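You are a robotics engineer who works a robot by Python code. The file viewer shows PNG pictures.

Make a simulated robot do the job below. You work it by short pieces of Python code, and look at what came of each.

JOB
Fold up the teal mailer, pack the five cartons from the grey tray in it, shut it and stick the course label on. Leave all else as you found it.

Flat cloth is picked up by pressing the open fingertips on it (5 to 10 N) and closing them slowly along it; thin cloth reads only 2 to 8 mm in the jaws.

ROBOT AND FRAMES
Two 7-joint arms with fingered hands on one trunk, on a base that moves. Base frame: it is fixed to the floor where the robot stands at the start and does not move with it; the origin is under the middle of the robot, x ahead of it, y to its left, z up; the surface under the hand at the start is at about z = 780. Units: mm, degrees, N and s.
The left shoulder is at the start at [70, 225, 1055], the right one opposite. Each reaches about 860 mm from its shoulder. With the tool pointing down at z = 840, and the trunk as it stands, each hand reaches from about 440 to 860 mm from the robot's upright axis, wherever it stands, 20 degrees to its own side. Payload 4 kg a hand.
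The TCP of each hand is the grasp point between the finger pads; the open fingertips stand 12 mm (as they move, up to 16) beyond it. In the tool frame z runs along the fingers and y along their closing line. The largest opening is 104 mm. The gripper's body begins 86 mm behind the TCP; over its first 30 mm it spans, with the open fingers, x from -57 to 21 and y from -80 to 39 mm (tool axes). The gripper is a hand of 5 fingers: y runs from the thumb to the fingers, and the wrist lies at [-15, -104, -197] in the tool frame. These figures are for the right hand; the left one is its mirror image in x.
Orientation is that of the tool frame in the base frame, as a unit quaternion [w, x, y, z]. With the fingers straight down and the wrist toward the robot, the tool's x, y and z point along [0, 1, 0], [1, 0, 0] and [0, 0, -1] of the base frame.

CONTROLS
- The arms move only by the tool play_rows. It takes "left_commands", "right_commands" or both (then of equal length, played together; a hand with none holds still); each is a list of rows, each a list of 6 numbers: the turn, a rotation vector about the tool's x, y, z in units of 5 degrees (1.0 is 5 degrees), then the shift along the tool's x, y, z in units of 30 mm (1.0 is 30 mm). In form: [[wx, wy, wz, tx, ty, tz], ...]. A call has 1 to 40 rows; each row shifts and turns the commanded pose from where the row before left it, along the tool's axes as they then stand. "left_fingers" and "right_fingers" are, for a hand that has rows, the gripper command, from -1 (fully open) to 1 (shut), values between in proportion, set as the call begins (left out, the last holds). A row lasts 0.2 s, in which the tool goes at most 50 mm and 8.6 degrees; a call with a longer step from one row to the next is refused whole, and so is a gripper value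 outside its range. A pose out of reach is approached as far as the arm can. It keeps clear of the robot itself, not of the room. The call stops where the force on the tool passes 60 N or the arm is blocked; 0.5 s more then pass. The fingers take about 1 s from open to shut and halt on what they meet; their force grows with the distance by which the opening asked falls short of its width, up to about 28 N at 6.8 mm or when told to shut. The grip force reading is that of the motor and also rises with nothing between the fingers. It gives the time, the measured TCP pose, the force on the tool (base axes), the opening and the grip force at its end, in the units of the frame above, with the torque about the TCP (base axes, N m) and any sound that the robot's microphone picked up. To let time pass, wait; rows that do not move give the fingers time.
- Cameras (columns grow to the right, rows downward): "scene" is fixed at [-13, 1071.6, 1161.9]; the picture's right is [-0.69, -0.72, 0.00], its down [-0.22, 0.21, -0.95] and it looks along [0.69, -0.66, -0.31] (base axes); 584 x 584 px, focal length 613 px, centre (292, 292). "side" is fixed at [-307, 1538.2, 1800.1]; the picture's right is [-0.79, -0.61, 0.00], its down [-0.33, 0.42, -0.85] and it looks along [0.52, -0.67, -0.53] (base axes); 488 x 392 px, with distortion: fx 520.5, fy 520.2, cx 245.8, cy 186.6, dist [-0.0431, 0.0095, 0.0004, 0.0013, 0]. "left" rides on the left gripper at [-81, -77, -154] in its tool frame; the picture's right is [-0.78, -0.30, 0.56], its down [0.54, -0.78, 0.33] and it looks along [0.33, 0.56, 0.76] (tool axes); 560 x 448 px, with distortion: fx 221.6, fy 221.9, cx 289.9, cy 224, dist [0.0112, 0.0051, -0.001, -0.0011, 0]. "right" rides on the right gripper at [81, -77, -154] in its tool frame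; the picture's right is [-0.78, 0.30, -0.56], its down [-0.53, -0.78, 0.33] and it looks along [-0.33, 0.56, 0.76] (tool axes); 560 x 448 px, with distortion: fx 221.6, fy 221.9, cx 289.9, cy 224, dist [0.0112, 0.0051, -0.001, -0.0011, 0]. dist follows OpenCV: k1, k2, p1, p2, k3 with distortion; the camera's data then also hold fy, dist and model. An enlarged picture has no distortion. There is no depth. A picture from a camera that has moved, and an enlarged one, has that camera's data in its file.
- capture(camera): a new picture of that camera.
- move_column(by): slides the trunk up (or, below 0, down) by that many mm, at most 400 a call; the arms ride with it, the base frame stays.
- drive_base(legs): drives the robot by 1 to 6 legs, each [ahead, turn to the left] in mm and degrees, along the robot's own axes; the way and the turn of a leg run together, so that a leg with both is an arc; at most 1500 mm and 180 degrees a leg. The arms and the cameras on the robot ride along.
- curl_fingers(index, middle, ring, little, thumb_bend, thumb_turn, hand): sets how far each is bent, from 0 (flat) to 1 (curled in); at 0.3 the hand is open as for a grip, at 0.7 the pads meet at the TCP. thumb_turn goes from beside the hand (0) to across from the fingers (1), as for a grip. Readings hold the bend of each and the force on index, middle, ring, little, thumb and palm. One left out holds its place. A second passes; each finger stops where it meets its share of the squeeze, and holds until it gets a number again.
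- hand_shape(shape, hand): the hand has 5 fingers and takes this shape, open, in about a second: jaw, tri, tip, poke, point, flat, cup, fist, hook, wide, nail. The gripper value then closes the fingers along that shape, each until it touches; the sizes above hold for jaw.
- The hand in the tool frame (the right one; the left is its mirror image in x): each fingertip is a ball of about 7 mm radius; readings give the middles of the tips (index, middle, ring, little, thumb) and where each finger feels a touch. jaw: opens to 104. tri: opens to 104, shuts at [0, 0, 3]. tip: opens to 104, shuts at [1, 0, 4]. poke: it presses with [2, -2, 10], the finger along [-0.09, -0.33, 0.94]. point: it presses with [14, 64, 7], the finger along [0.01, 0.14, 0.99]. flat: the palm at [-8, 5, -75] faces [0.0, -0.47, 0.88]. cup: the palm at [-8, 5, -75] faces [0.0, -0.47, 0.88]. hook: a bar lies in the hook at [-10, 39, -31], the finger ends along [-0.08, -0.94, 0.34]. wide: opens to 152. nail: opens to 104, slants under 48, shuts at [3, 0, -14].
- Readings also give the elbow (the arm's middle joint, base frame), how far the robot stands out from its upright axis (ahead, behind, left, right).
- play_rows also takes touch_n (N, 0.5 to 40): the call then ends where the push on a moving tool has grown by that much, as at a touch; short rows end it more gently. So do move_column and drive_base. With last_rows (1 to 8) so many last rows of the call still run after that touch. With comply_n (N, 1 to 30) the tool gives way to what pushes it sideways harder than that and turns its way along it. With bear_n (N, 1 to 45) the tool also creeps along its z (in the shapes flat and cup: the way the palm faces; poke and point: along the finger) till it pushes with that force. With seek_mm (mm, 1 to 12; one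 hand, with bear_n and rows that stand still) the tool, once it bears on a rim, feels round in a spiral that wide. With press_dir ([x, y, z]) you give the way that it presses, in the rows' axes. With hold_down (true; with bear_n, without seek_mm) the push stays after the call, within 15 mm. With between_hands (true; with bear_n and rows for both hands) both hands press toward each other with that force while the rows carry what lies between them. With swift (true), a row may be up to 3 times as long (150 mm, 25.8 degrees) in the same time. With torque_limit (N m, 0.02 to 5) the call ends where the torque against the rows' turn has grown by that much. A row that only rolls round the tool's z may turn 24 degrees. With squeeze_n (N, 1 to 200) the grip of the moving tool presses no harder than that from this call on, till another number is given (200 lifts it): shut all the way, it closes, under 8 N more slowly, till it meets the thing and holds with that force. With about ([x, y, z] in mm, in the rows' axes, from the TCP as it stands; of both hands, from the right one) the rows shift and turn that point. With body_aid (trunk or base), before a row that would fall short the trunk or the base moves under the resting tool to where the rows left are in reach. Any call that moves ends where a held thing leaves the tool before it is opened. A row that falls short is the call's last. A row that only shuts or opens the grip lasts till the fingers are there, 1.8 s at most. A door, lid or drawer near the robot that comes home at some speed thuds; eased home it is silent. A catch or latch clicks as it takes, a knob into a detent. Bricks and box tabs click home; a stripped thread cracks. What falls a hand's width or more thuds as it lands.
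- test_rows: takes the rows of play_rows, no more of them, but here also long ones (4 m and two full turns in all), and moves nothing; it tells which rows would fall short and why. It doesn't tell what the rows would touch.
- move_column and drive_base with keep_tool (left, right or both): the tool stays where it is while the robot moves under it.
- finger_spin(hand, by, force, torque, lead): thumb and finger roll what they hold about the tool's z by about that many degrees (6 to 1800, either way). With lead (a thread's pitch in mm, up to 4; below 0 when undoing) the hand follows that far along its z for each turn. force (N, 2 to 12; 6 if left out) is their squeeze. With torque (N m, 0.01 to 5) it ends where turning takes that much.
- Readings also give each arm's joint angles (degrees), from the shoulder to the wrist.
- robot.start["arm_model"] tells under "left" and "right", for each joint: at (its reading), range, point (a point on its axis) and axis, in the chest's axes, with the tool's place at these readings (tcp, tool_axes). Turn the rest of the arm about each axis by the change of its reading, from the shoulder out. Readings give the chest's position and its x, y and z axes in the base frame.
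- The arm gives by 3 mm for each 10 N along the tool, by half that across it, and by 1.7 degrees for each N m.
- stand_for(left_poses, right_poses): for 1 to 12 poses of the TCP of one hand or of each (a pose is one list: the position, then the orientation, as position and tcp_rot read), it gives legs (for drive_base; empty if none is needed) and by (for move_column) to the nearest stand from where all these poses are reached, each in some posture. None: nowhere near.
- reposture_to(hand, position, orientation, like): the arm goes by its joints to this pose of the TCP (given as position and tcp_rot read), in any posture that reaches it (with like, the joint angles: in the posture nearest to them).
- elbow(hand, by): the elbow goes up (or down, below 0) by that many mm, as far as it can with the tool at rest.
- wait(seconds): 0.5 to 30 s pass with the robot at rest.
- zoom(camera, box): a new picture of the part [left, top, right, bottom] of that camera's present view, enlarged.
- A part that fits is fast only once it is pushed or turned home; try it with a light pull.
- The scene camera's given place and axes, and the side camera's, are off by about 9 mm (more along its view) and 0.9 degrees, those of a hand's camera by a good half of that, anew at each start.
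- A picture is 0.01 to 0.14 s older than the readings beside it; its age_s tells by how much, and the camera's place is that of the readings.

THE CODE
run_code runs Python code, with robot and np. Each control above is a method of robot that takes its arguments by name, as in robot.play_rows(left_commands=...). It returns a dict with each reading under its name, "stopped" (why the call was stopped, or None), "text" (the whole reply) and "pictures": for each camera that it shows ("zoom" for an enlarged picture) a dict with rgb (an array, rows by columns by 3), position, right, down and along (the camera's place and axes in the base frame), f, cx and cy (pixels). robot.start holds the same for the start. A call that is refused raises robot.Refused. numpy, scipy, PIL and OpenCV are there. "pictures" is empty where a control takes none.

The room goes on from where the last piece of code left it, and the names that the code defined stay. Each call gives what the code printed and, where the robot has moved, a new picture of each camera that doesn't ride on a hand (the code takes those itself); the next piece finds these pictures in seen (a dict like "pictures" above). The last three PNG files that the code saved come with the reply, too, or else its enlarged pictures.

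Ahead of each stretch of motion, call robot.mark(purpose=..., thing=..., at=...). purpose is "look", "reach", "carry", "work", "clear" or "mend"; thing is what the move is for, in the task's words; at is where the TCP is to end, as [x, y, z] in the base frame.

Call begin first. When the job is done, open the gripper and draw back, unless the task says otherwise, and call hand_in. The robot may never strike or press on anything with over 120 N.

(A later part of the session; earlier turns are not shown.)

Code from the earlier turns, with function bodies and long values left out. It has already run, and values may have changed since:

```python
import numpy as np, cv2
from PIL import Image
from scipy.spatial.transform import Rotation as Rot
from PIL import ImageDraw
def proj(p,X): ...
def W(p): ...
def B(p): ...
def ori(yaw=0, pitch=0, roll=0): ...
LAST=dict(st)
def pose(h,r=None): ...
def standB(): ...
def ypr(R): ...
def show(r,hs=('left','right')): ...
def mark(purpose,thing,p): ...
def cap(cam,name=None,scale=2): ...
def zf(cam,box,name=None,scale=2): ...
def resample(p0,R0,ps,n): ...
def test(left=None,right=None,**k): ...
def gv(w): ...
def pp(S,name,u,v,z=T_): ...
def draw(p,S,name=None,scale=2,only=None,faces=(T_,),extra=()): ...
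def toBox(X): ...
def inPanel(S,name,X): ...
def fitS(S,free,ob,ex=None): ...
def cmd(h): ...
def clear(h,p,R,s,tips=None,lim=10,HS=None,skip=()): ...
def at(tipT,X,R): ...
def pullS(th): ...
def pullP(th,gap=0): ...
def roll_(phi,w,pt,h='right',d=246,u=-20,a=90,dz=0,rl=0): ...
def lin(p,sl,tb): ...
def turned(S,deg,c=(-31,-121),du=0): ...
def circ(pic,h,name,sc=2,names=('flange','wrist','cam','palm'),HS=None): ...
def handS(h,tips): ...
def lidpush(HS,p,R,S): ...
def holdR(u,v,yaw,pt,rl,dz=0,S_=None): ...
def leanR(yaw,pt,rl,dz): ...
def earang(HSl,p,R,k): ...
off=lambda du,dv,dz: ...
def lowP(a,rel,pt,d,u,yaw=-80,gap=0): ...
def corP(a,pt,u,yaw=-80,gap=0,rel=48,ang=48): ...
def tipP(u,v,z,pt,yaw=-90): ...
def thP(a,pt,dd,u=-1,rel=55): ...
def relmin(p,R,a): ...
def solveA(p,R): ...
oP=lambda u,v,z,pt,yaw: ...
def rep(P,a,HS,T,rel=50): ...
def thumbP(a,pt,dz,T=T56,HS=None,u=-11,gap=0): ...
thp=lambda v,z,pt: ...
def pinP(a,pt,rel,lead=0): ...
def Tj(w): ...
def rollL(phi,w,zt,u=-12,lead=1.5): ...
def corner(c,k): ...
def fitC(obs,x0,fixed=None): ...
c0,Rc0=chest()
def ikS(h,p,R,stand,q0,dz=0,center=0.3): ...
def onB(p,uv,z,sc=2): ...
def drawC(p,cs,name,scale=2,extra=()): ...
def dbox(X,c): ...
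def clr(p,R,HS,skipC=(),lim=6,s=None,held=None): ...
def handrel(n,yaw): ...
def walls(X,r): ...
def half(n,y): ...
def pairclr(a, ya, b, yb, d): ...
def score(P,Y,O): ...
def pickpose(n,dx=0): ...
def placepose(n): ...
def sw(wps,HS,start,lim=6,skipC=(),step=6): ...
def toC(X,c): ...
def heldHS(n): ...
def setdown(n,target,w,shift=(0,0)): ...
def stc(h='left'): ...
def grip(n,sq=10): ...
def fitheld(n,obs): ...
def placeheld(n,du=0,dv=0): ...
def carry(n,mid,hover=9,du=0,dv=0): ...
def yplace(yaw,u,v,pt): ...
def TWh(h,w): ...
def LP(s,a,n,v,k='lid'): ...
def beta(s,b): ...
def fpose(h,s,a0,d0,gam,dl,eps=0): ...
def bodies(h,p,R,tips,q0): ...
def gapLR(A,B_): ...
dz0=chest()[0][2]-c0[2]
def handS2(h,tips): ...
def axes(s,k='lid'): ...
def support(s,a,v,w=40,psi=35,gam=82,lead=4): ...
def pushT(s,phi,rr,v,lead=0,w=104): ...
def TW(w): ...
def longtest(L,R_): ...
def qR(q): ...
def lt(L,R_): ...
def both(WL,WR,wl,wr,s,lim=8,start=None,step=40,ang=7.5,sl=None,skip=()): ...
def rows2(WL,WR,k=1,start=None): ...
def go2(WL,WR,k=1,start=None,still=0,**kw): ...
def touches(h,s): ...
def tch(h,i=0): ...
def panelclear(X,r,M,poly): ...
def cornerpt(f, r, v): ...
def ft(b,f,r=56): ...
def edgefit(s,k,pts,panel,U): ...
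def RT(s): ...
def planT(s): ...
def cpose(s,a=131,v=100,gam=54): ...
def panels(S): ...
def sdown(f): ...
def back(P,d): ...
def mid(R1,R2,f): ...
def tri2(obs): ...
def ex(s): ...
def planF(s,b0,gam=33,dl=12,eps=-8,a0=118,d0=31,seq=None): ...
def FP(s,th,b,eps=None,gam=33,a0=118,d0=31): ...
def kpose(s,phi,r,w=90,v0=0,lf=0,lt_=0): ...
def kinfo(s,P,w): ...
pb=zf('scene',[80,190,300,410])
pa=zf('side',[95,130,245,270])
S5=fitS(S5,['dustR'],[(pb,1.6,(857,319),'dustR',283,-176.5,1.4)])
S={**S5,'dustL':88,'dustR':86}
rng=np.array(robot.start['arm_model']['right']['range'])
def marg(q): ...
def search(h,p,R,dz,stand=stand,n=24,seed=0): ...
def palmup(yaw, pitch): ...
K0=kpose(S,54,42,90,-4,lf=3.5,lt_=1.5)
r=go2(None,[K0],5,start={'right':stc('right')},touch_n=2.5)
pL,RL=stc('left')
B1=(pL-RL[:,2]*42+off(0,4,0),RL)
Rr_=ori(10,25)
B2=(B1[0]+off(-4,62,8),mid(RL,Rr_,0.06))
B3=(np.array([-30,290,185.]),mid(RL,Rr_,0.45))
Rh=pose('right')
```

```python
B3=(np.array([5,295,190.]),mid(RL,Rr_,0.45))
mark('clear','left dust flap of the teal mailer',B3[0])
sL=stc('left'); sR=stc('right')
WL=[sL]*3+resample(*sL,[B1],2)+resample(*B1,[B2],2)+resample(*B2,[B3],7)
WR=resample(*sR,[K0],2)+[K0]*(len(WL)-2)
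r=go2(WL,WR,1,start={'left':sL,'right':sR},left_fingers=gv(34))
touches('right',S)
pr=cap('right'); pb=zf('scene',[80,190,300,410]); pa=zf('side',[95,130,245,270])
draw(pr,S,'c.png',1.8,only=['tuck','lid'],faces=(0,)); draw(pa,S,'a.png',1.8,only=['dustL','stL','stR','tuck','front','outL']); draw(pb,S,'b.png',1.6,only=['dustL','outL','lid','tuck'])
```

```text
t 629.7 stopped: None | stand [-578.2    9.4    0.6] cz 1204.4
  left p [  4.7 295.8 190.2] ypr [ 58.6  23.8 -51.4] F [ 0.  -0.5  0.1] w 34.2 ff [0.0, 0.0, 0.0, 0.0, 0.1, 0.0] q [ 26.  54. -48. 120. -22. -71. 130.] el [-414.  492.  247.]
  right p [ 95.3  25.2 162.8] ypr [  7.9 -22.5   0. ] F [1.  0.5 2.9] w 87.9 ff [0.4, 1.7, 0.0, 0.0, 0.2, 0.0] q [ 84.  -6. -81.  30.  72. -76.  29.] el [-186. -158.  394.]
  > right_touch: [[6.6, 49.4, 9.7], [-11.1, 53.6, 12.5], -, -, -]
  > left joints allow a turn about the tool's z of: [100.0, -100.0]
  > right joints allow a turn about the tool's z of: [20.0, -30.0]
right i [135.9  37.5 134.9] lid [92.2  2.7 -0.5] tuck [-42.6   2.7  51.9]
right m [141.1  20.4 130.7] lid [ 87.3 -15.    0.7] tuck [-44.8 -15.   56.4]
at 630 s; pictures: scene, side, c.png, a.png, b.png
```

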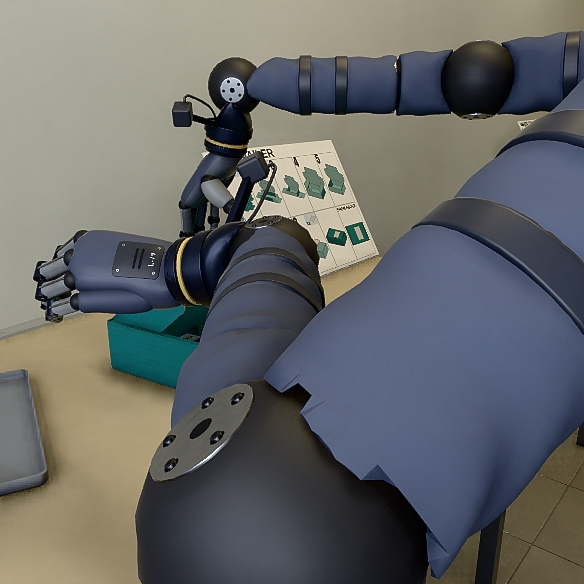

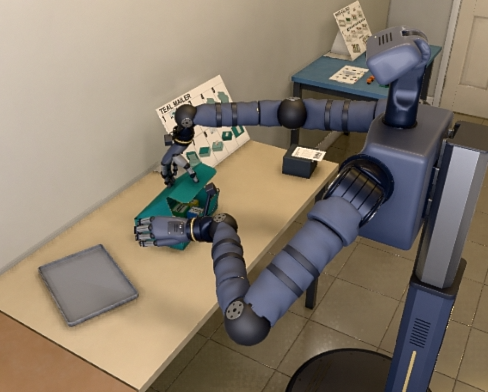

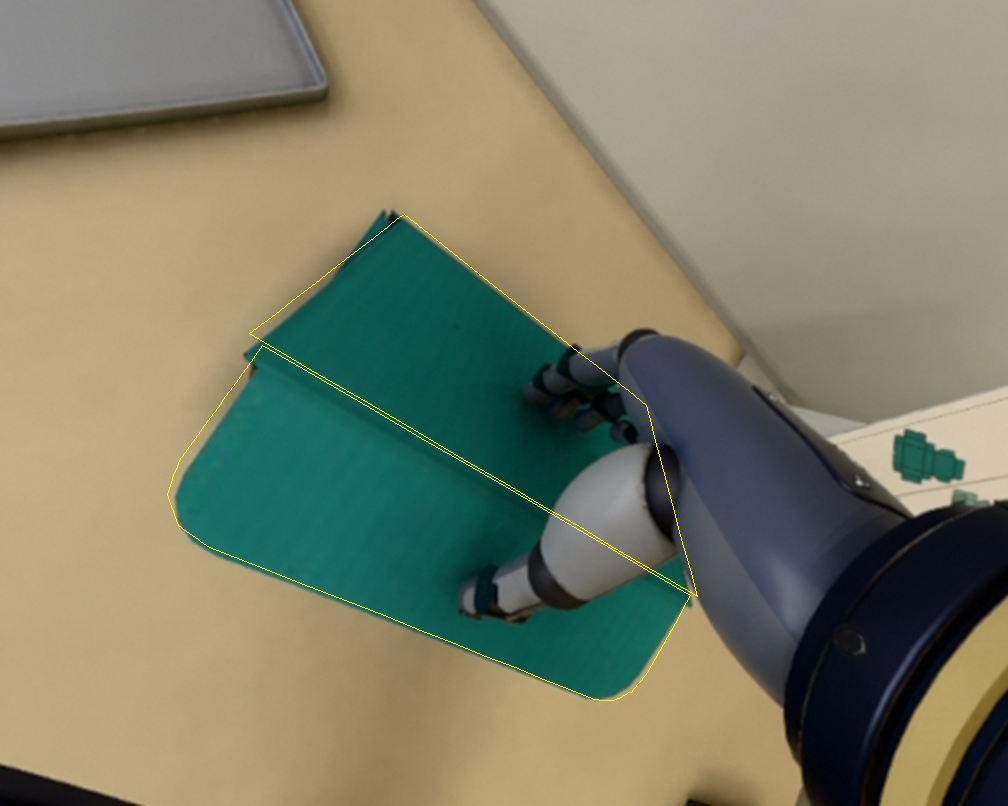

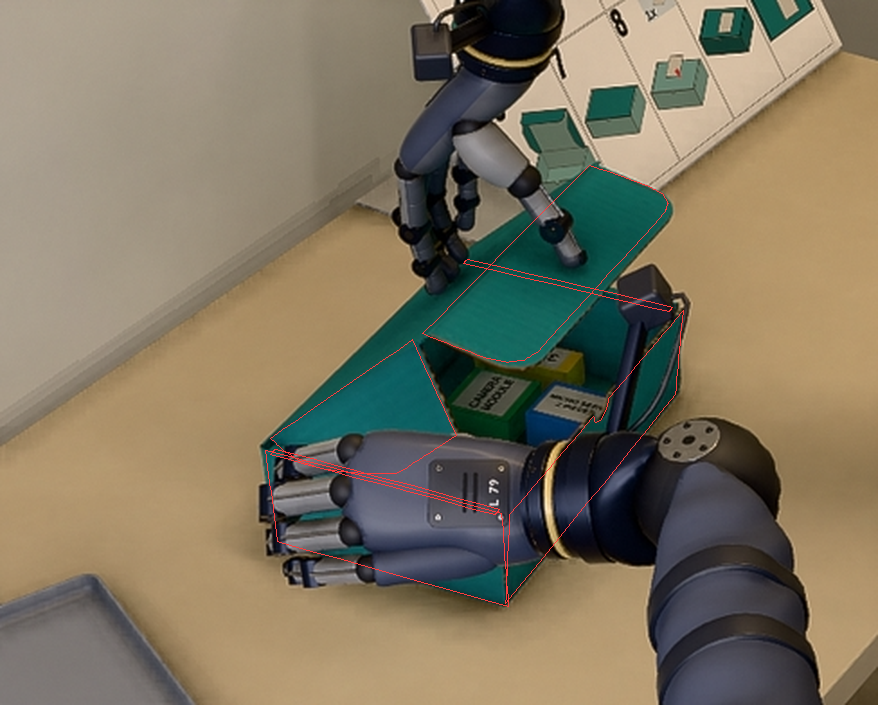

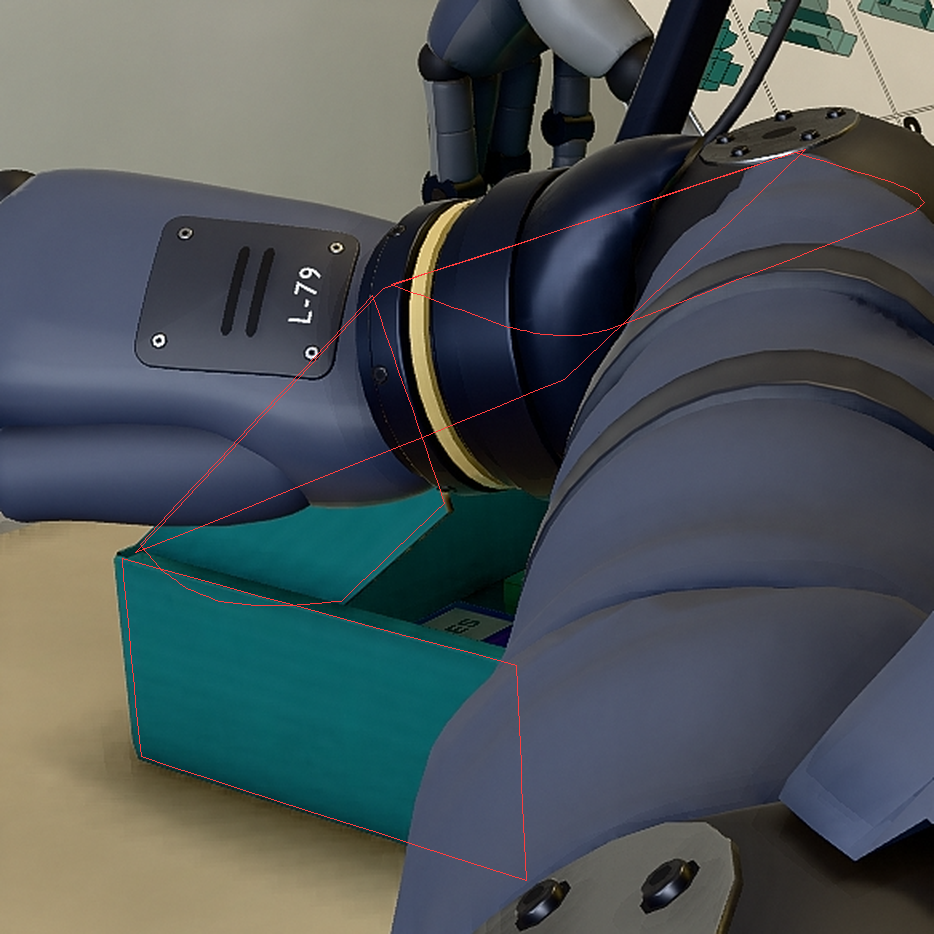

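```python
tm=[tch('right',0),tch('right',1)]
def ex(s): return np.array([2*(inPanel(s,'lid',t)[2]+0.3) for t in tm])
ob=[(pr,1.8,(244,356),'lid',311.5,114.5,0),(pr,1.8,(691,605),'lid',311.5,-114.5,0),(pb,1.6,(135,759),'outL',83,126,0),(pb,1.6,(114,554),'outL',83,197,0),(pa,1.8,(505,605),'outL',-83,126,0),(pa,1.8,(682,390),'outR',-83,-126,0)]
S=fitS(S,['u','v','yaw','lid'],ob,ex); bb=180-S['back']-S['lid']; print('beta',bb)
seq=[(bb-.5,56,48,3,1),(39,66,48,3.3,1.5),(36,78,48,3.6,2),(32.5,90,48,4,2.5),(29,101,47,4,3),(25,102,45,4,3),(21,102,42,4,3),(17,101,37,4,3)]
KP=[]
for b,ph_,r_,lf,lt_ in seq:
    s={**beta(S,b),'tuck':ph_}; P=kpose(s,ph_,r_,104,0,lf,lt_); KP.append((s,P))
    tip=toBox(pp(s,'tuck',311.5+65,0,0))
    print(b,ph_,P[0].round(1),kinfo(s,P,104),'tip',tip.round(1),clear('right',*P,s,HS=handS2('right',TWh('right',104)),lim=4))
print('front inner top',toBox(pp(S,'front',-152,50,2.8)).round(1), 'now',pose('right')[0],ypr(pose('right')[1]))
test(right=[x[1] for x in KP])
```

```text
{'u': 116.83, 'v': 30.39, 'yaw': 7.98, 'lid': 54.65} res [4.  2.4 1.1 2.  1.5 0.6] [-2.9 -0.2]
beta 40.77
40.27 56 [ 92.7  27.  151.3] ('pitch -19 mid', array([ 80.6, -11. ,  -5.4]), 'thumb', array([192.3,   0. ,  35.7])) tip [-96.5   0.  158.7] {'mT>lid': -3.0, 'tT>tuck': -2.3, 'iT>lid': -2.1, 'rT>lid': 1.1, 't2>tuck': 3.4, 'm3>lid': 3.8}
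39 66 [ 93.8  27.2 142.8] ('pitch -15 mid', array([ 75.4, -11. ,  -5.1]), 'thumb', array([185.1,   0. ,  41. ])) tip [-94.4  -0.  144. ] {'mT>lid': -3.3, 'tT>tuck': -2.8, 'iT>lid': -2.4, 'rT>lid': 0.8, 't2>tuck': 1.8, 'm3>lid': 3.6, 'i3>lid': 3.9}
36 78 [ 95.6  27.4 129.8] ('pitch -10 mid', array([ 67.7, -11. ,  -4.8]), 'thumb', array([175.5,   0. ,  45.6])) tip [-90.1   0.  123.2] {'mT>lid': -3.6, 'tT>tuck': -3.3, 'iT>lid': -2.7, 't2>tuck': -0.2, 'rT>lid': 0.4, 'm3>lid': 3.3, 'i3>lid': 3.5}
32.5 90 [ 99.8  28.  116.6] ('pitch -5 mid', array([ 58.3, -11. ,  -4.4]), 'thumb', array([165.2,   0. ,  48. ])) tip [-82.5  -0.  103.5] {'mT>lid': -4.0, 'tT>tuck': -3.8, 'iT>lid': -3.1, 't2>tuck': -2.6, 'rT>lid': 0.0, 't2>lid': 2.2, 'm3>lid': 2.9, 'i3>lid': 3.0}
29 101 [106.   28.9 105.7] ('pitch -2 mid', array([ 48.4, -11. ,  -4.4]), 'thumb', array([155.6,  -0. ,  47.2])) tip [-72.7   0.   87.8] {'t2>tuck': -8.9, 't2>lid': -7.7, 'tT>tuck': -4.3, 'mT>lid': -4.0, 'iT>lid': -3.1, 'rT>lid': 0.0, 'm3>lid': 2.9, 'i3>lid': 3.0, 't1>lid': 3.2}
25 102 [105.2  28.8  99.3] ('pitch 1 mid', array([ 47. , -11. ,  -4.4]), 'thumb', array([155.2,   0. ,  45.1])) tip [-72.4   0.   76.3] {'t2>tuck': -10.1, 't2>lid': -8.5, 'tT>tuck': -4.3, 'mT>lid': -4.0, 'iT>lid': -3.1, 'rT>lid': 0.0, 'm3>lid': 2.9, 'i3>lid': 3.1}
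21 102 [104.1  28.6  93.6] ('pitch 3 mid', array([ 46.3, -11. ,  -4.4]), 'thumb', array([155.8,  -0. ,  42.2])) tip [-72.3  -0.   65.1] {'t2>tuck': -11.2, 't2>lid': -9.9, 'tT>tuck': -4.3, 'mT>lid': -4.0, 'iT>lid': -3.1, 'rT>lid': 0.1, 'm3>lid': 2.9, 'i3>lid': 3.2}
17 101 [103.   28.5  89. ] ('pitch 4 mid', array([ 46.1, -11. ,  -4.4]), 'thumb', array([157.5,   0. ,  37.4])) tip [-72.5   0.   54.1] {'t2>tuck': -11.0, 't2>lid': -9.4, 'tT>tuck': -4.3, 'mT>lid': -4.0, 'iT>lid': -3.1, 'rT>lid': 0.1, 'm3>lid': 2.8, 'i3>lid': 3.3}
front inner top [-87.4  50.   71.7] now [ 95.3  25.2 162.8] [  7.9 -22.5   0. ]
rows 8 every row is in reach
right fingertips at the last pose, as now bent (base frame): [[742.0, 578.0, 867.0], [747.0, 562.0, 868.0], [752.0, 547.0, 871.0], [751.0, 531.0, 886.0], [644.0, 545.0, 860.0]]
at 630 s; pictures: scene, side
```

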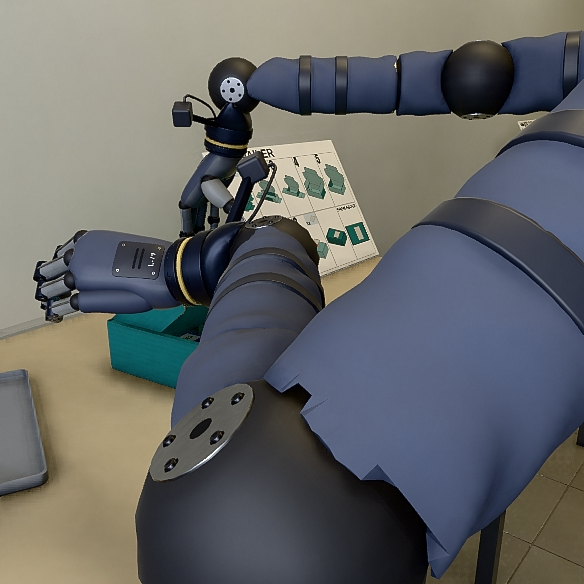

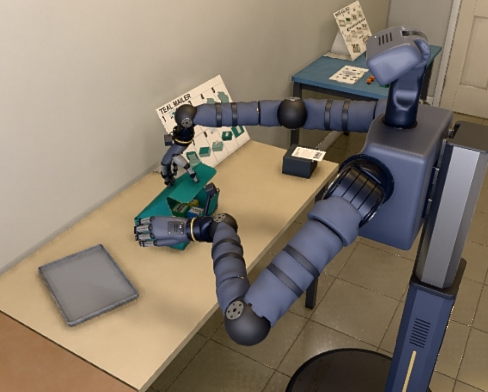

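```python
for w in (90,80,70,60,50):
    for b,ph_,r_ in ((29,101,47),(20,101,40)):
        s={**beta(S,b),'tuck':ph_}; P=kpose(s,ph_,r_,w,0,0,0)
        print(w,b,kinfo(s,P,w),{k:v for k,v in clear('right',*P,s,HS=handS2('right',TWh('right',w)),lim=8).items() if k[0]=='t'})
N,C,rr=handS2('right',np.array(LAST['right_fingertips'])); p,R=pose('right')
pz=zf('side',[150,140,210,200]); im=Image.fromarray(pz['rgb']).resize((pz['rgb'].shape[1]*2,pz['rgb'].shape[0]*2),Image.LANCZOS); d=ImageDraw.Draw(im)
for n,c,r_ in zip(N,C,rr):
    if n[0] in 'ti':
        X=W(p+R@c); u=proj(pz,X)*2; rad=r_*pz['f']*2/((X-pz['position'])@pz['along']); d.ellipse([u[0]-rad,u[1]-rad,u[0]+rad,u[1]+rad],outline=(255,60,60))
im.save('a.png')
```

```text
90 29 ('pitch 4 mid', array([ 69.8, -11. ,  -8.4]), 'thumb', array([158.6,  -0. ,  47.7])) {'tT>tuck': -1.3, 't2>tuck': -0.2, 't2>lid': 3.8}
90 20 ('pitch 9 mid', array([ 67.2, -11. ,  -8.4]), 'thumb', array([159.9,   0. ,  40.9])) {'tT>tuck': -1.3, 't2>tuck': -1.0, 't2>lid': 0.4}
80 29 ('pitch 8 mid', array([ 81.9, -11. ,  -8.4]), 'thumb', array([158.6,  -0. ,  47.7])) {'tT>tuck': -1.3, 't2>tuck': 0.9}
80 20 ('pitch 12 mid', array([ 78.7, -11. ,  -8.4]), 'thumb', array([159.9,   0. ,  40.9])) {'tT>tuck': -1.3, 't2>tuck': 0.1, 't2>lid': 4.6}
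70 29 ('pitch 14 mid', array([ 94.7, -11. ,  -8.4]), 'thumb', array([158.6,  -0. ,  47.7])) {'tT>tuck': -1.3, 't2>tuck': 2.2}
70 20 ('pitch 17 mid', array([ 90.6, -11. ,  -8.4]), 'thumb', array([159.9,   0. ,  40.9])) {'tT>tuck': -1.3, 't2>tuck': 1.3}
60 29 ('pitch 21 mid', array([108.8, -11. ,  -8.4]), 'thumb', array([158.6,   0. ,  47.7])) {'tT>tuck': -1.3, 't2>tuck': 3.7}
60 20 ('pitch 23 mid', array([103.3, -11. ,  -8.4]), 'thumb', array([159.9,   0. ,  40.9])) {'tT>tuck': -1.3, 't2>tuck': 2.6}
50 29 ('pitch 32 mid', array([125.8, -11. ,  -8.4]), 'thumb', array([158.6,  -0. ,  47.7])) {'tT>tuck': -1.3, 't2>tuck': 5.5}
50 20 ('pitch 31 mid', array([117.5, -11. ,  -8.4]), 'thumb', array([159.9,   0. ,  40.9])) {'tT>tuck': -1.3, 't2>tuck': 4.2}
at 630 s; pictures: a.png
```

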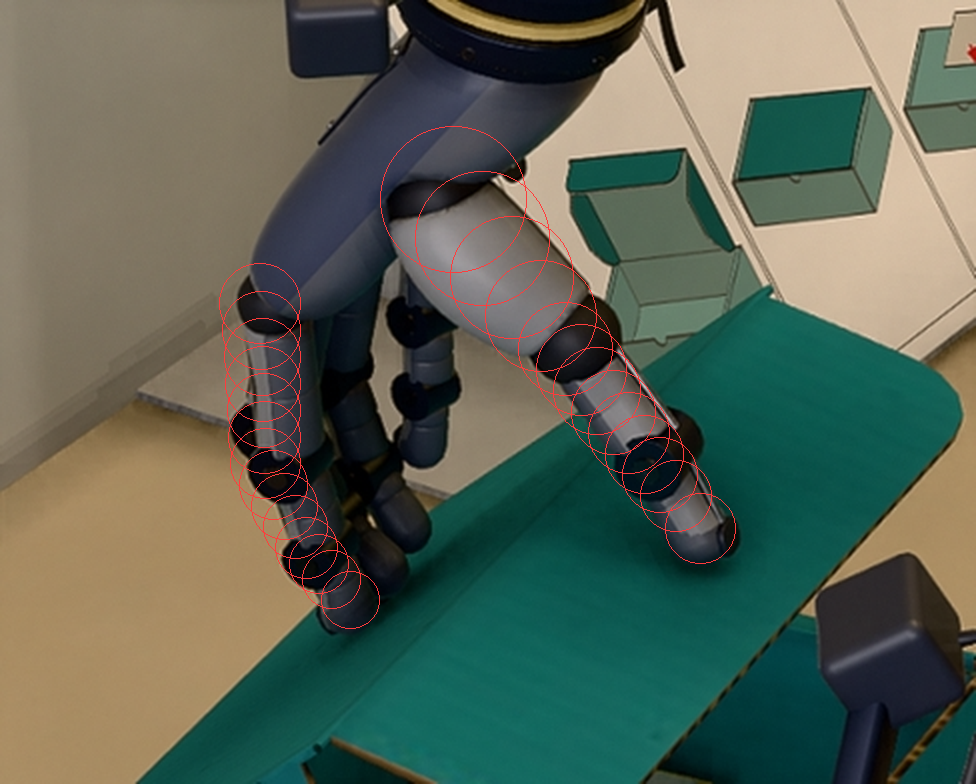

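```python
def kseq(seq,w,s0=None):
    out=[]
    for b,ph_,r_,lf,lt_ in seq:
        s={**beta(s0 or S,b),'tuck':ph_}; P=kpose(s,ph_,r_,w,0,lf,lt_); out.append((s,P))
        print(b,ph_,P[0].round(1),kinfo(s,P,w),'tip',toBox(pp(s,'tuck',311.5+65,0,0)).round(1))
    return out
print('now',pose('right')[0],kinfo(S,pose('right'),88))
K1=kseq([(39.8,60,46,2.5,0.5),(38,70,46,2.5,1),(35.5,80,46,2.5,1.5)],83)
mark('work','tuck flap of the teal mailer',K1[-1][1][0])
r=go2(None,[x[1] for x in K1],2,start={'right':stc('right')},right_fingers=gv(83),still=1)
Sx=K1[-1][0]; touches('right',Sx)
pr=cap('right'); pb=zf('scene',[80,190,300,410]); pa=zf('side',[95,130,245,270])
draw(pr,Sx,'c.png',1.8,only=['tuck','lid'],faces=(0,)); draw(pa,Sx,'a.png',1.8,only=['dustL','stL','stR','tuck','front','outL']); draw(pb,Sx,'b.png',1.6,only=['dustL','outL','lid','tuck'])
```

```text
now [ 95.3  25.2 162.8] ('pitch -23 mid', array([ 92.9, -13.2,  -8.9]), 'thumb', array([191.4,  -2.1,  21.4]))
39.8 60 [ 85.5  26.  156.3] ('pitch -13 mid', array([100.5, -11. ,  -5.9]), 'thumb', array([189.1,  -0. ,  35.9])) tip [-95.9   0.  152.8]
38 70 [ 86.   26.1 147. ] ('pitch -8 mid', array([ 95.7, -11. ,  -5.9]), 'thumb', array([182. ,  -0. ,  40.7])) tip [-93.4  -0.  136.8]
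35.5 80 [ 87.3  26.3 136.3] ('pitch -4 mid', array([ 89.8, -11. ,  -5.9]), 'thumb', array([174.1,   0. ,  44.1])) tip [-89.    0.  119.9]
t 631.6 stopped: None | stand [-578.2    9.4    0.6] cz 1204.4
  right p [ 86.4  25.6 135.7] ypr [ 8.1 -3.6 -0.2] F [-0.9 -0.2  2.6] w 76.5 ff [0.6, 0.0, 0.0, 0.0, 2.1, 0.0] q [ 79.  10. -87.  66.  52. -66.  56.] el [-186. -250.  365.]
  > right_touch: [[6.5, 40.1, 10.1], -, -, -, [-0.1, -43.1, 6.9]]
  > right joints allow a turn about the tool's z of: [60.0, -70.0]
right i [124.5  37.6 123.1] lid [94.3  6.   4.5] tuck [-6.8  6.  64.8]
right t [ 43.5  19.3 131.5] lid [166.6  -0.8  45.7] tuck [46.3 -0.8  0.7]
at 632 s; pictures: scene, side, c.png, a.png, b.png
```

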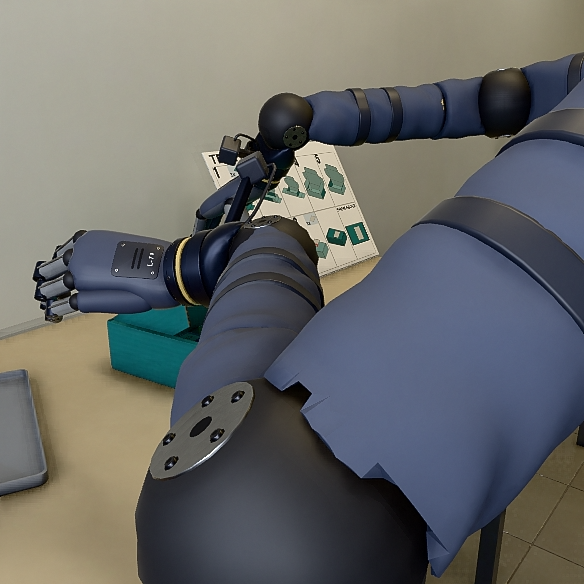

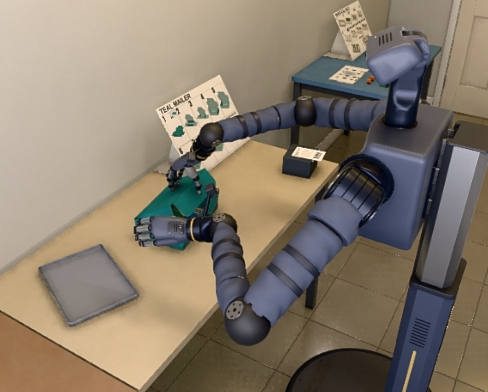

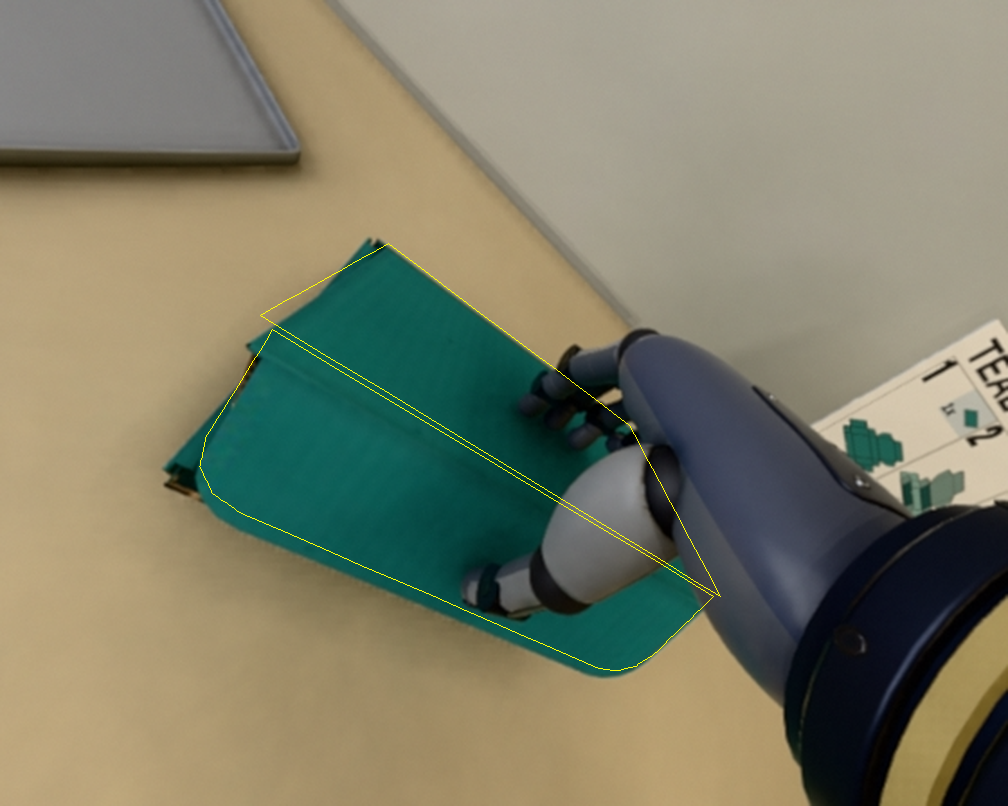

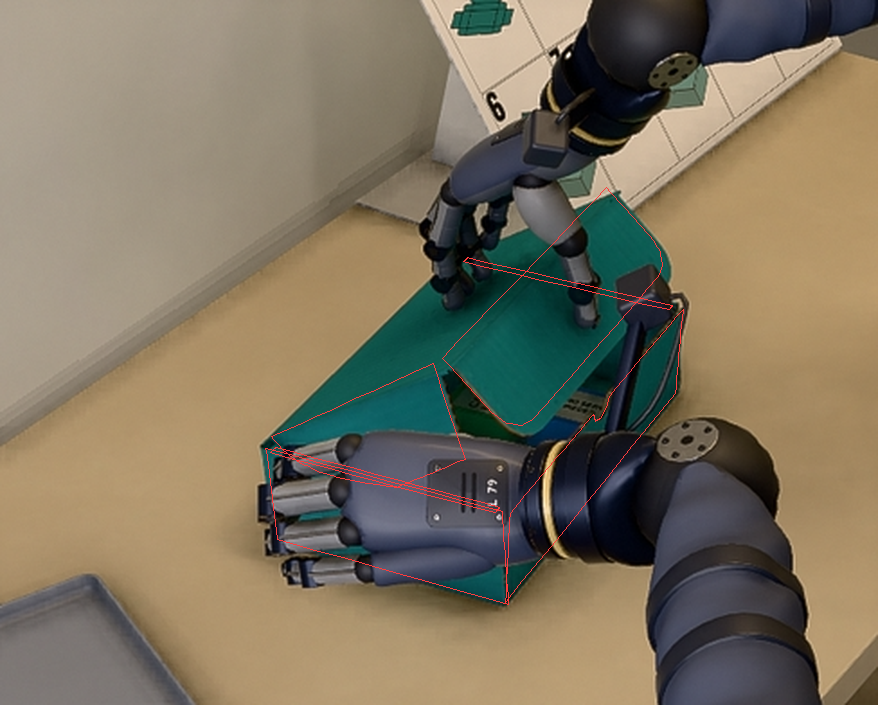

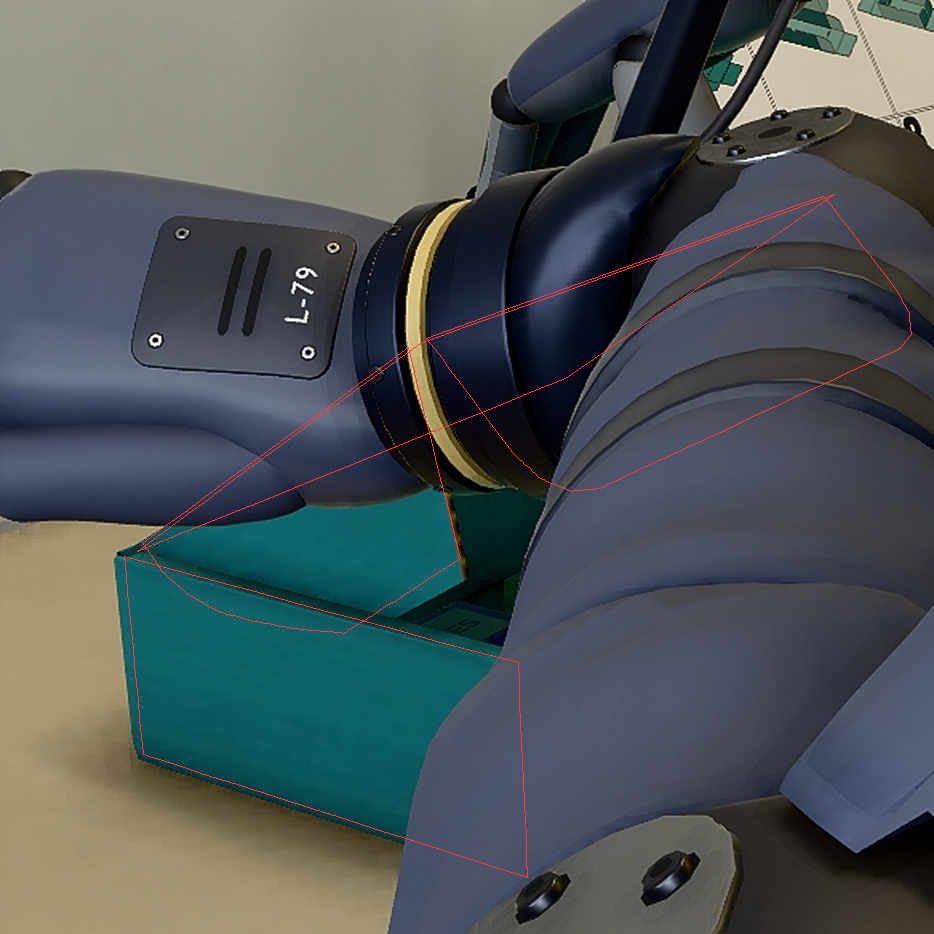

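```python
print(LAST['right_fingertips'],LAST['right_bend'],LAST['right_grasp_force'])
ti,tt=tch('right',0),tch('right',4)
def ex(s): return np.array([inPanel(s,'lid',ti)[2]+0.3,inPanel(s,'tuck',tt)[2]+0.3])*1.5
ob=[(pr,1.8,(247,346),'lid',311.5,114.5,0),(pb,1.6,(135,759),'outL',83,126,0),(pb,1.6,(114,554),'outL',83,197,0),(pa,1.8,(505,605),'outL',-83,126,0),(pa,1.8,(682,390),'outR',-83,-126,0),(pb,1.6,(466,580),'dustL',283,176.5,1.4),(pa,1.8,(619,191),'lid',311.5,-114.5,0),(pr,1.8,(164,484),'front',-152,123,0)]
S6=fitS(Sx,['u','v','yaw','lid','tuck'],ob,ex); print('beta',180-S6['back']-S6['lid']); touches('right',S6)
draw(pr,S6,'c.png',1.8,only=['tuck','lid','front'],faces=(0,))
print('tip',toBox(pp(S6,'tuck',311.5+65,0,0)).round(1))
```

```text
[[5.4, 42.6, 3.8], [-11.4, 44.3, 3.5], [-27.5, 39.4, -0.1], [-42.8, 41.7, -11.8], [-0.3, -47.8, 3.0]] [0.42, 0.41, 0.45, 0.44, 0.4, 0.99] 1.1
{'u': 117.83, 'v': 29.26, 'yaw': 7.97, 'lid': 63.57, 'tuck': 75.96} res [2.3 1.8 1.8 1.  0.5 2.4 1.3 1.8] [1. 0.]
beta 31.85
right i [124.5  37.6 123.1] lid [95.1  7.3 -1.1] tuck [-16.6   7.3  62. ]
right t [ 43.5  19.3 131.5] lid [169.9   0.5  35.4] tuck [37.   0.5 -1.7]
tip [-94.1  -1.2 111.8]
at 632 s; pictures: c.png
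```

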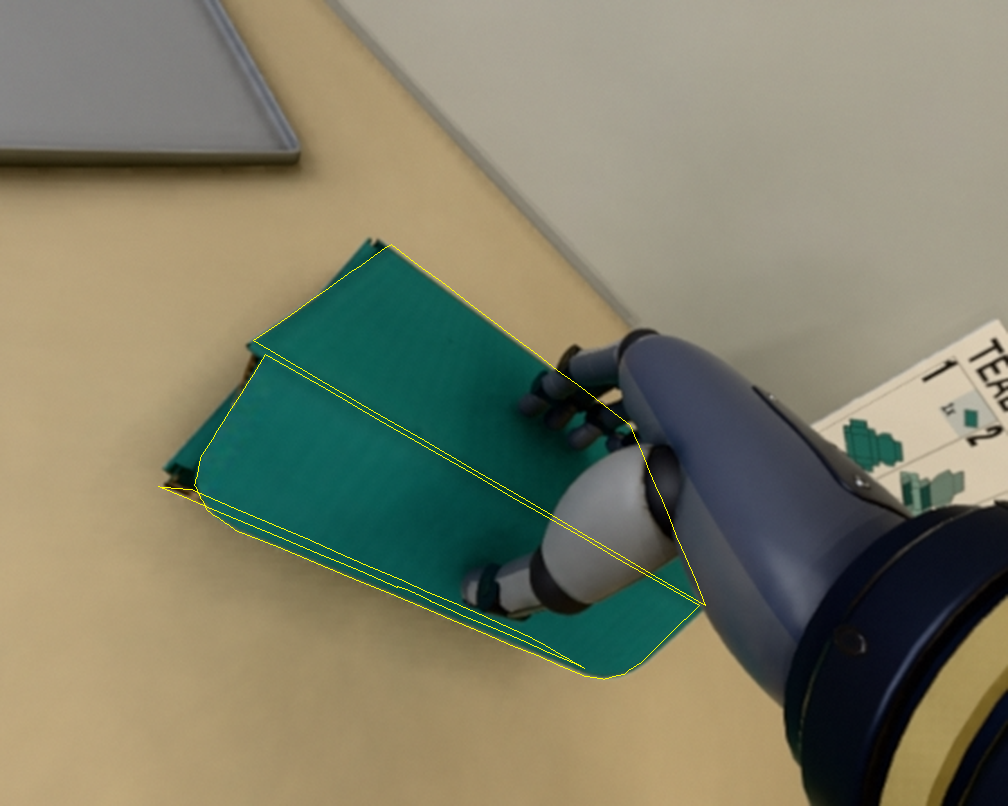

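```python
S=dict(S6)
from scipy.optimize import brentq
def kposeT(s,phi,r,T,v0=0,lf=0,lt_=0):
    T=np.array(T,float); Xt=LP({**s,'tuck':phi},159.3+r,-8.4+lt_,v0,'tuck')
    def P(pit): return at(T[4],Xt,ori(s['yaw'],pit))
    def g(pit):
        p,R=P(pit); return inPanel(s,'lid',p+R@T[0])[2]-1.4-(-8.4+lf)
    return P(brentq(g,-55,60))
def kseqT(seq,T,s0=None):
    out=[]
    for b,ph_,r_,lf,lt_ in seq:
        s={**beta(s0 or S,b),'tuck':ph_}; P=kposeT(s,ph_,r_,T,0,lf,lt_); out.append((s,P))
        print(b,ph_,P[0].round(1),'pitch',ypr(P[1])[1].round(1),'idx',(inPanel(s,'lid',P[0]+P[1]@np.array(T[0]))-[152.2,0,1.4]).round(1),'tip',toBox(pp(s,'tuck',311.5+65,0,0)).round(1),{k:v for k,v in clear('right',*P,s,HS=handS2('right',np.array(T)),lim=1).items() if k[1]!='T'})
    return out
T=LAST['right_fingertips']; p,R=pose('right')
print('now',p,ypr(R),'thumb',(inPanel(S,'tuck',p+R@np.array(T[4]))-[311.5,0,1.4]).round(1),'idx',(inPanel(S,'lid',p+R@np.array(T[0]))-[152.2,0,1.4]).round(1),'cmd',cmd('right')[0])
K2=kseqT([(31.6,82,35.5,0,0.5),(31,88,35.5,0.3,1),(30.2,94,35,0.8,1.5),(29.3,100,34.5,1.3,2)],T)
mark('work','tuck flap of the teal mailer',K2[-1][1][0])
r=go2(None,[x[1] for x in K2],2,start={'right':pose('right')},still=1)
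Sx=K2[-1][0]; touches('right',Sx); print(LAST['right_fingertips'])
pr=cap('right'); pb=zf('scene',[80,190,300,410]); pa=zf('side',[95,130,245,270])
draw(pr,Sx,'c.png',1.8,only=['tuck','lid','front'],faces=(0,)); draw(pa,Sx,'a.png',1.8,only=['dustL','stL','stR','tuck','front','outL']); draw(pb,Sx,'b.png',1.6,only=['dustL','outL','lid','tuck'])
```

```text
now [ 86.4  25.6 135.7] [ 8.1 -3.6 -0.2] thumb [37.2  0.3 -7.8] idx [95.9  6.2 -7.8] cmd [ 87.9  26.4 136.2]
31.6 82 [ 89.6  25.6 133.6] pitch -3.1 idx [92.2  5.7 -8.4] tip [-90.2   0.  106.3] {}
31 88 [ 91.8  25.9 129.7] pitch -1.9 idx [88.6  5.7 -8.1] tip [-85.1  -0.  100.3] {'t2>tuck': 0.7}
30.2 94 [ 94.5  26.3 125.7] pitch -1.3 idx [84.2  5.7 -7.6] tip [-79.6   0.   94.4] {'t2>tuck': -0.8}
29.3 100 [ 97.5  26.7 121.7] pitch -1.0 idx [79.7  5.7 -7.1] tip [-73.7  -0.   89.1] {'t2>tuck': -2.4, 't2>lid': 0.3}
t 632.8 stopped: stopped in row 4 (right hand): the held thing left the tool; the commanded pose is now the measured one | stand [-578.2    9.4    0.6] cz 1204.4
  right p [ 88.4  25.9 134.5] ypr [ 8.  -3.3 -0.2] F [-1.4 -0.4  1.7] w 85.0 ff [0.0, 0.0, 0.1, 0.0, 2.2, 0.0] q [ 79.  10. -87.  66.  52. -66.  56.] el [-185. -248.  360.]
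  > right_touch: [-, -, -, -, [0.0, -47.1, 6.9]]
  > right joints allow a turn about the tool's z of: [60.0, -70.0]
  > stopped in row 4 (right hand): the held thing left the tool; the commanded pose is now the measured one
right t [ 41.5  19.3 130.3] lid [172.5   0.8  29.9] tuck [ 27.1   0.8 -18.1]
[[6.0, 49.5, 3.5], [-10.3, 48.6, 3.6], [-27.1, 49.5, -0.2], [-42.0, 45.9, -13.8], [0.2, -52.4, 3.1]]
at 633 s; pictures: scene, side, c.png, a.png, b.png
```

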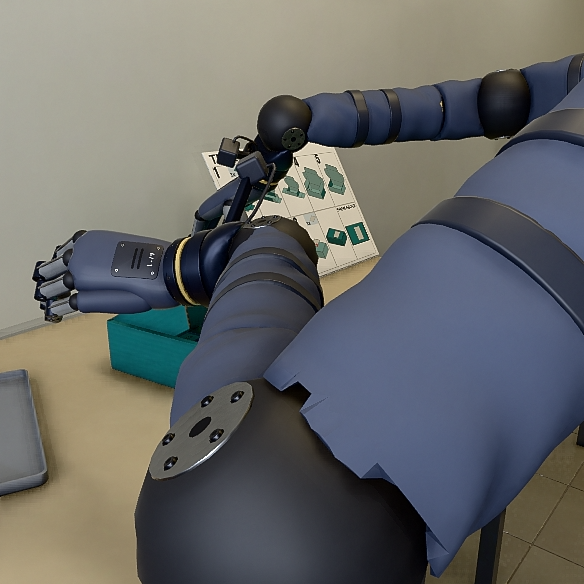

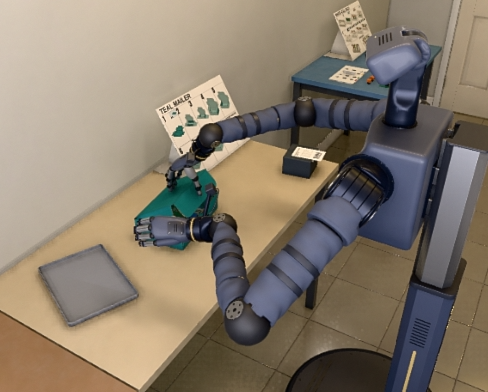

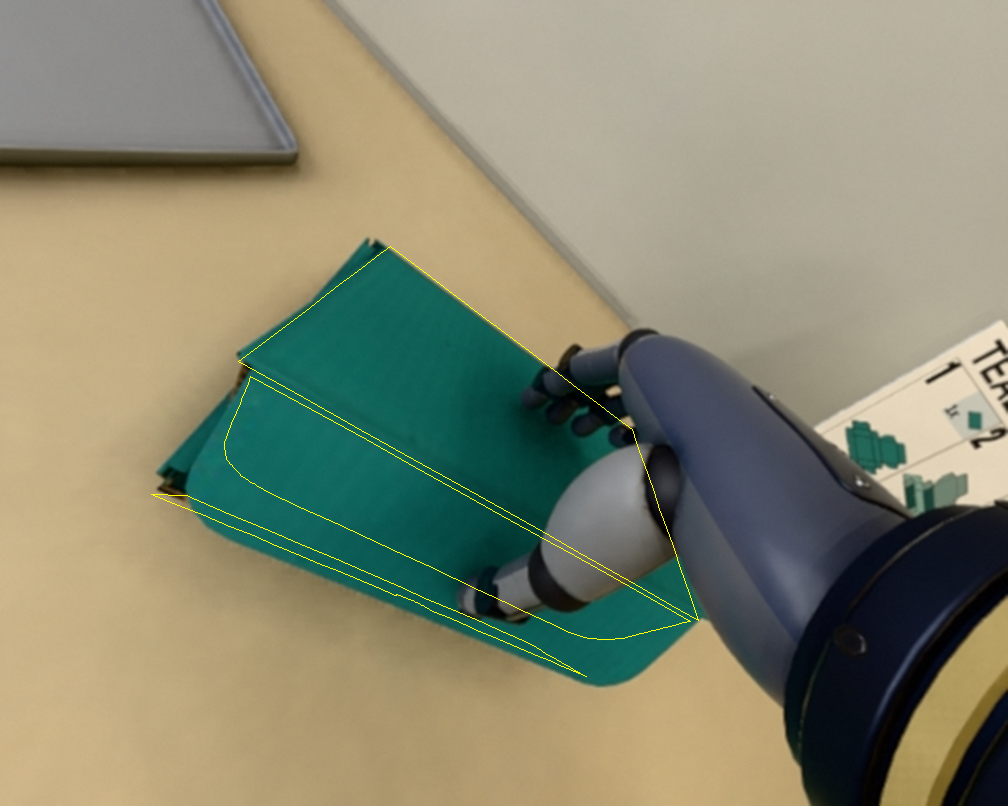

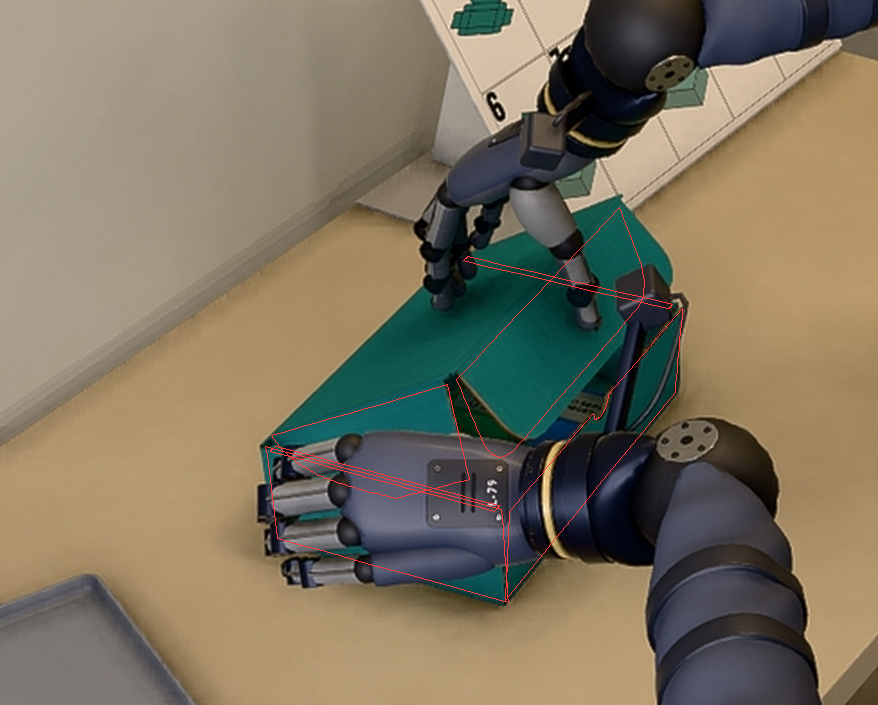

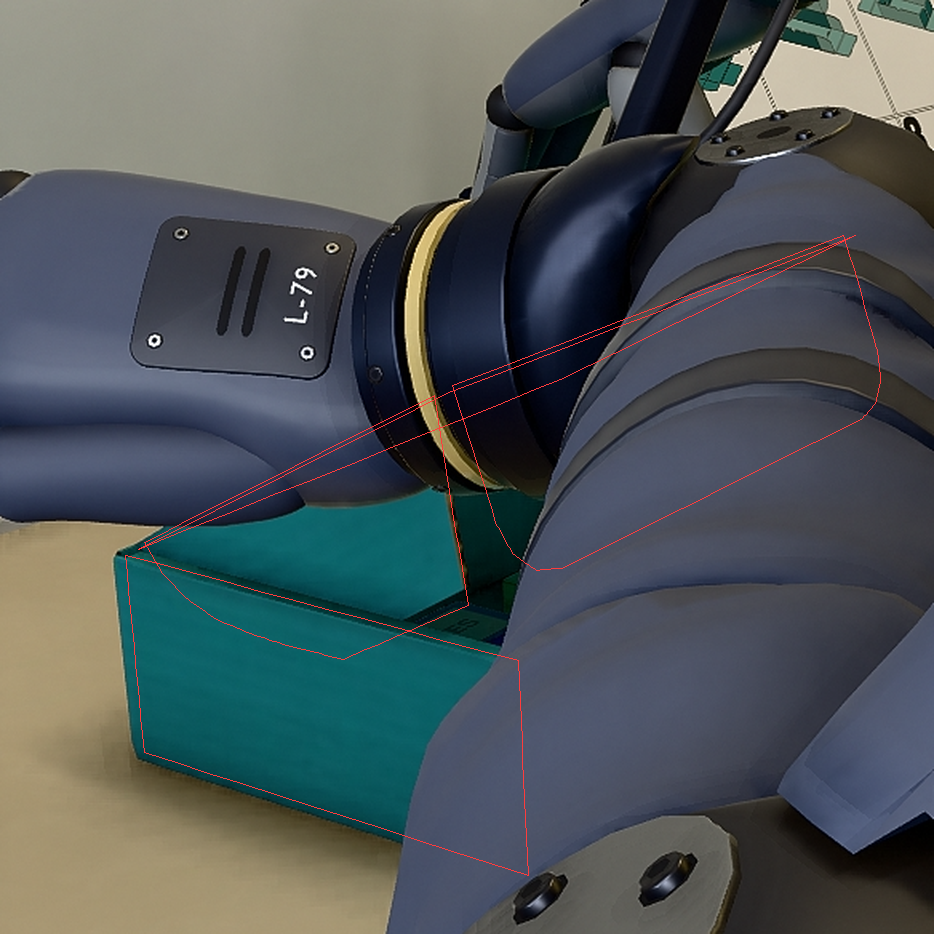

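```python
tt=tch('right',4)
def ex(s): return np.array([inPanel(s,'tuck',tt)[2]+0.3])*1.5
ob=[(pr,1.8,(236,354),'lid',311.5,114.5,0),(pb,1.6,(135,759),'outL',83,126,0),(pb,1.6,(114,554),'outL',83,197,0),(pa,1.8,(505,605),'outL',-83,126,0),(pa,1.8,(682,390),'outR',-83,-126,0),(pb,1.6,(467,591),'dustL',283,176.5,1.4),(pa,1.8,(620,195),'lid',311.5,-114.5,0),(pr,1.8,(157,488),'front',-152,123,0)]
S=fitS(S,['u','v','yaw','lid','tuck'],ob,ex); bb=180-S['back']-S['lid']; print('beta',bb); touches('right',S)
T=np.array(LAST['right_fingertips']); p,R=pose('right')
print('now TCP box',toBox(p).round(1),ypr(R),'thumb',(inPanel(S,'tuck',p+R@T[4])-[311.5,0,1.4]).round(1),'idx',(inPanel(S,'lid',p+R@T[0])-[152.2,0,1.4]).round(1))
for w,b,ph_ in ((74,30,87),(70,30,87),(66,28.5,99),(62,28.5,99),(58,28.5,99),(54,28.5,99)):
    s={**beta(S,b),'tuck':ph_}; P=kpose(s,ph_,36,w,0,1,1); print(w,b,ph_,toBox(P[0]).round(1),kinfo(s,P,w))
```

```text
{'u': 118.08, 'v': 29.57, 'yaw': 7.94, 'lid': 64.52, 'tuck': 72.89} res [2.3 1.7 1.5 0.6 0.8 1.8 0.9 2.4] [-0.]
beta 30.900000000000006
right t [ 41.5  19.3 130.3] lid [171.8   0.5  34.8] tuck [37.   0.5 -1.7]
now TCP box [-29.9   0.5 134.5] [ 8.  -3.3 -0.2] thumb [38.   0.7 -8.1] idx [ 87.8   6.5 -12.9]
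74 30 87 [-30.8  -0.  128.1] ('pitch 0 mid', array([ 90.6, -11. ,  -7.4]), 'thumb', array([168.6,   0. ,  35.6]))
70 30 87 [-32.9  -0.  129.3] ('pitch 2 mid', array([ 95.2, -11. ,  -7.4]), 'thumb', array([168.6,   0. ,  35.6]))
66 28.5 99 [-30.5   0.  123.4] ('pitch 6 mid', array([ 93. , -11. ,  -7.4]), 'thumb', array([161. ,   0. ,  36.7]))
62 28.5 99 [-32.7   0.  124.6] ('pitch 8 mid', array([ 97.8, -11. ,  -7.4]), 'thumb', array([161. ,   0. ,  36.7]))
58 28.5 99 [-35.1   0.  125.8] ('pitch 10 mid', array([102.8, -11. ,  -7.4]), 'thumb', array([161. ,   0. ,  36.7]))
54 28.5 99 [-37.5   0.  127. ] ('pitch 13 mid', array([107.9, -11. ,  -7.4]), 'thumb', array([161. ,   0. ,  36.7]))
at 633 s; pictures: none, as the robot has not moved
```

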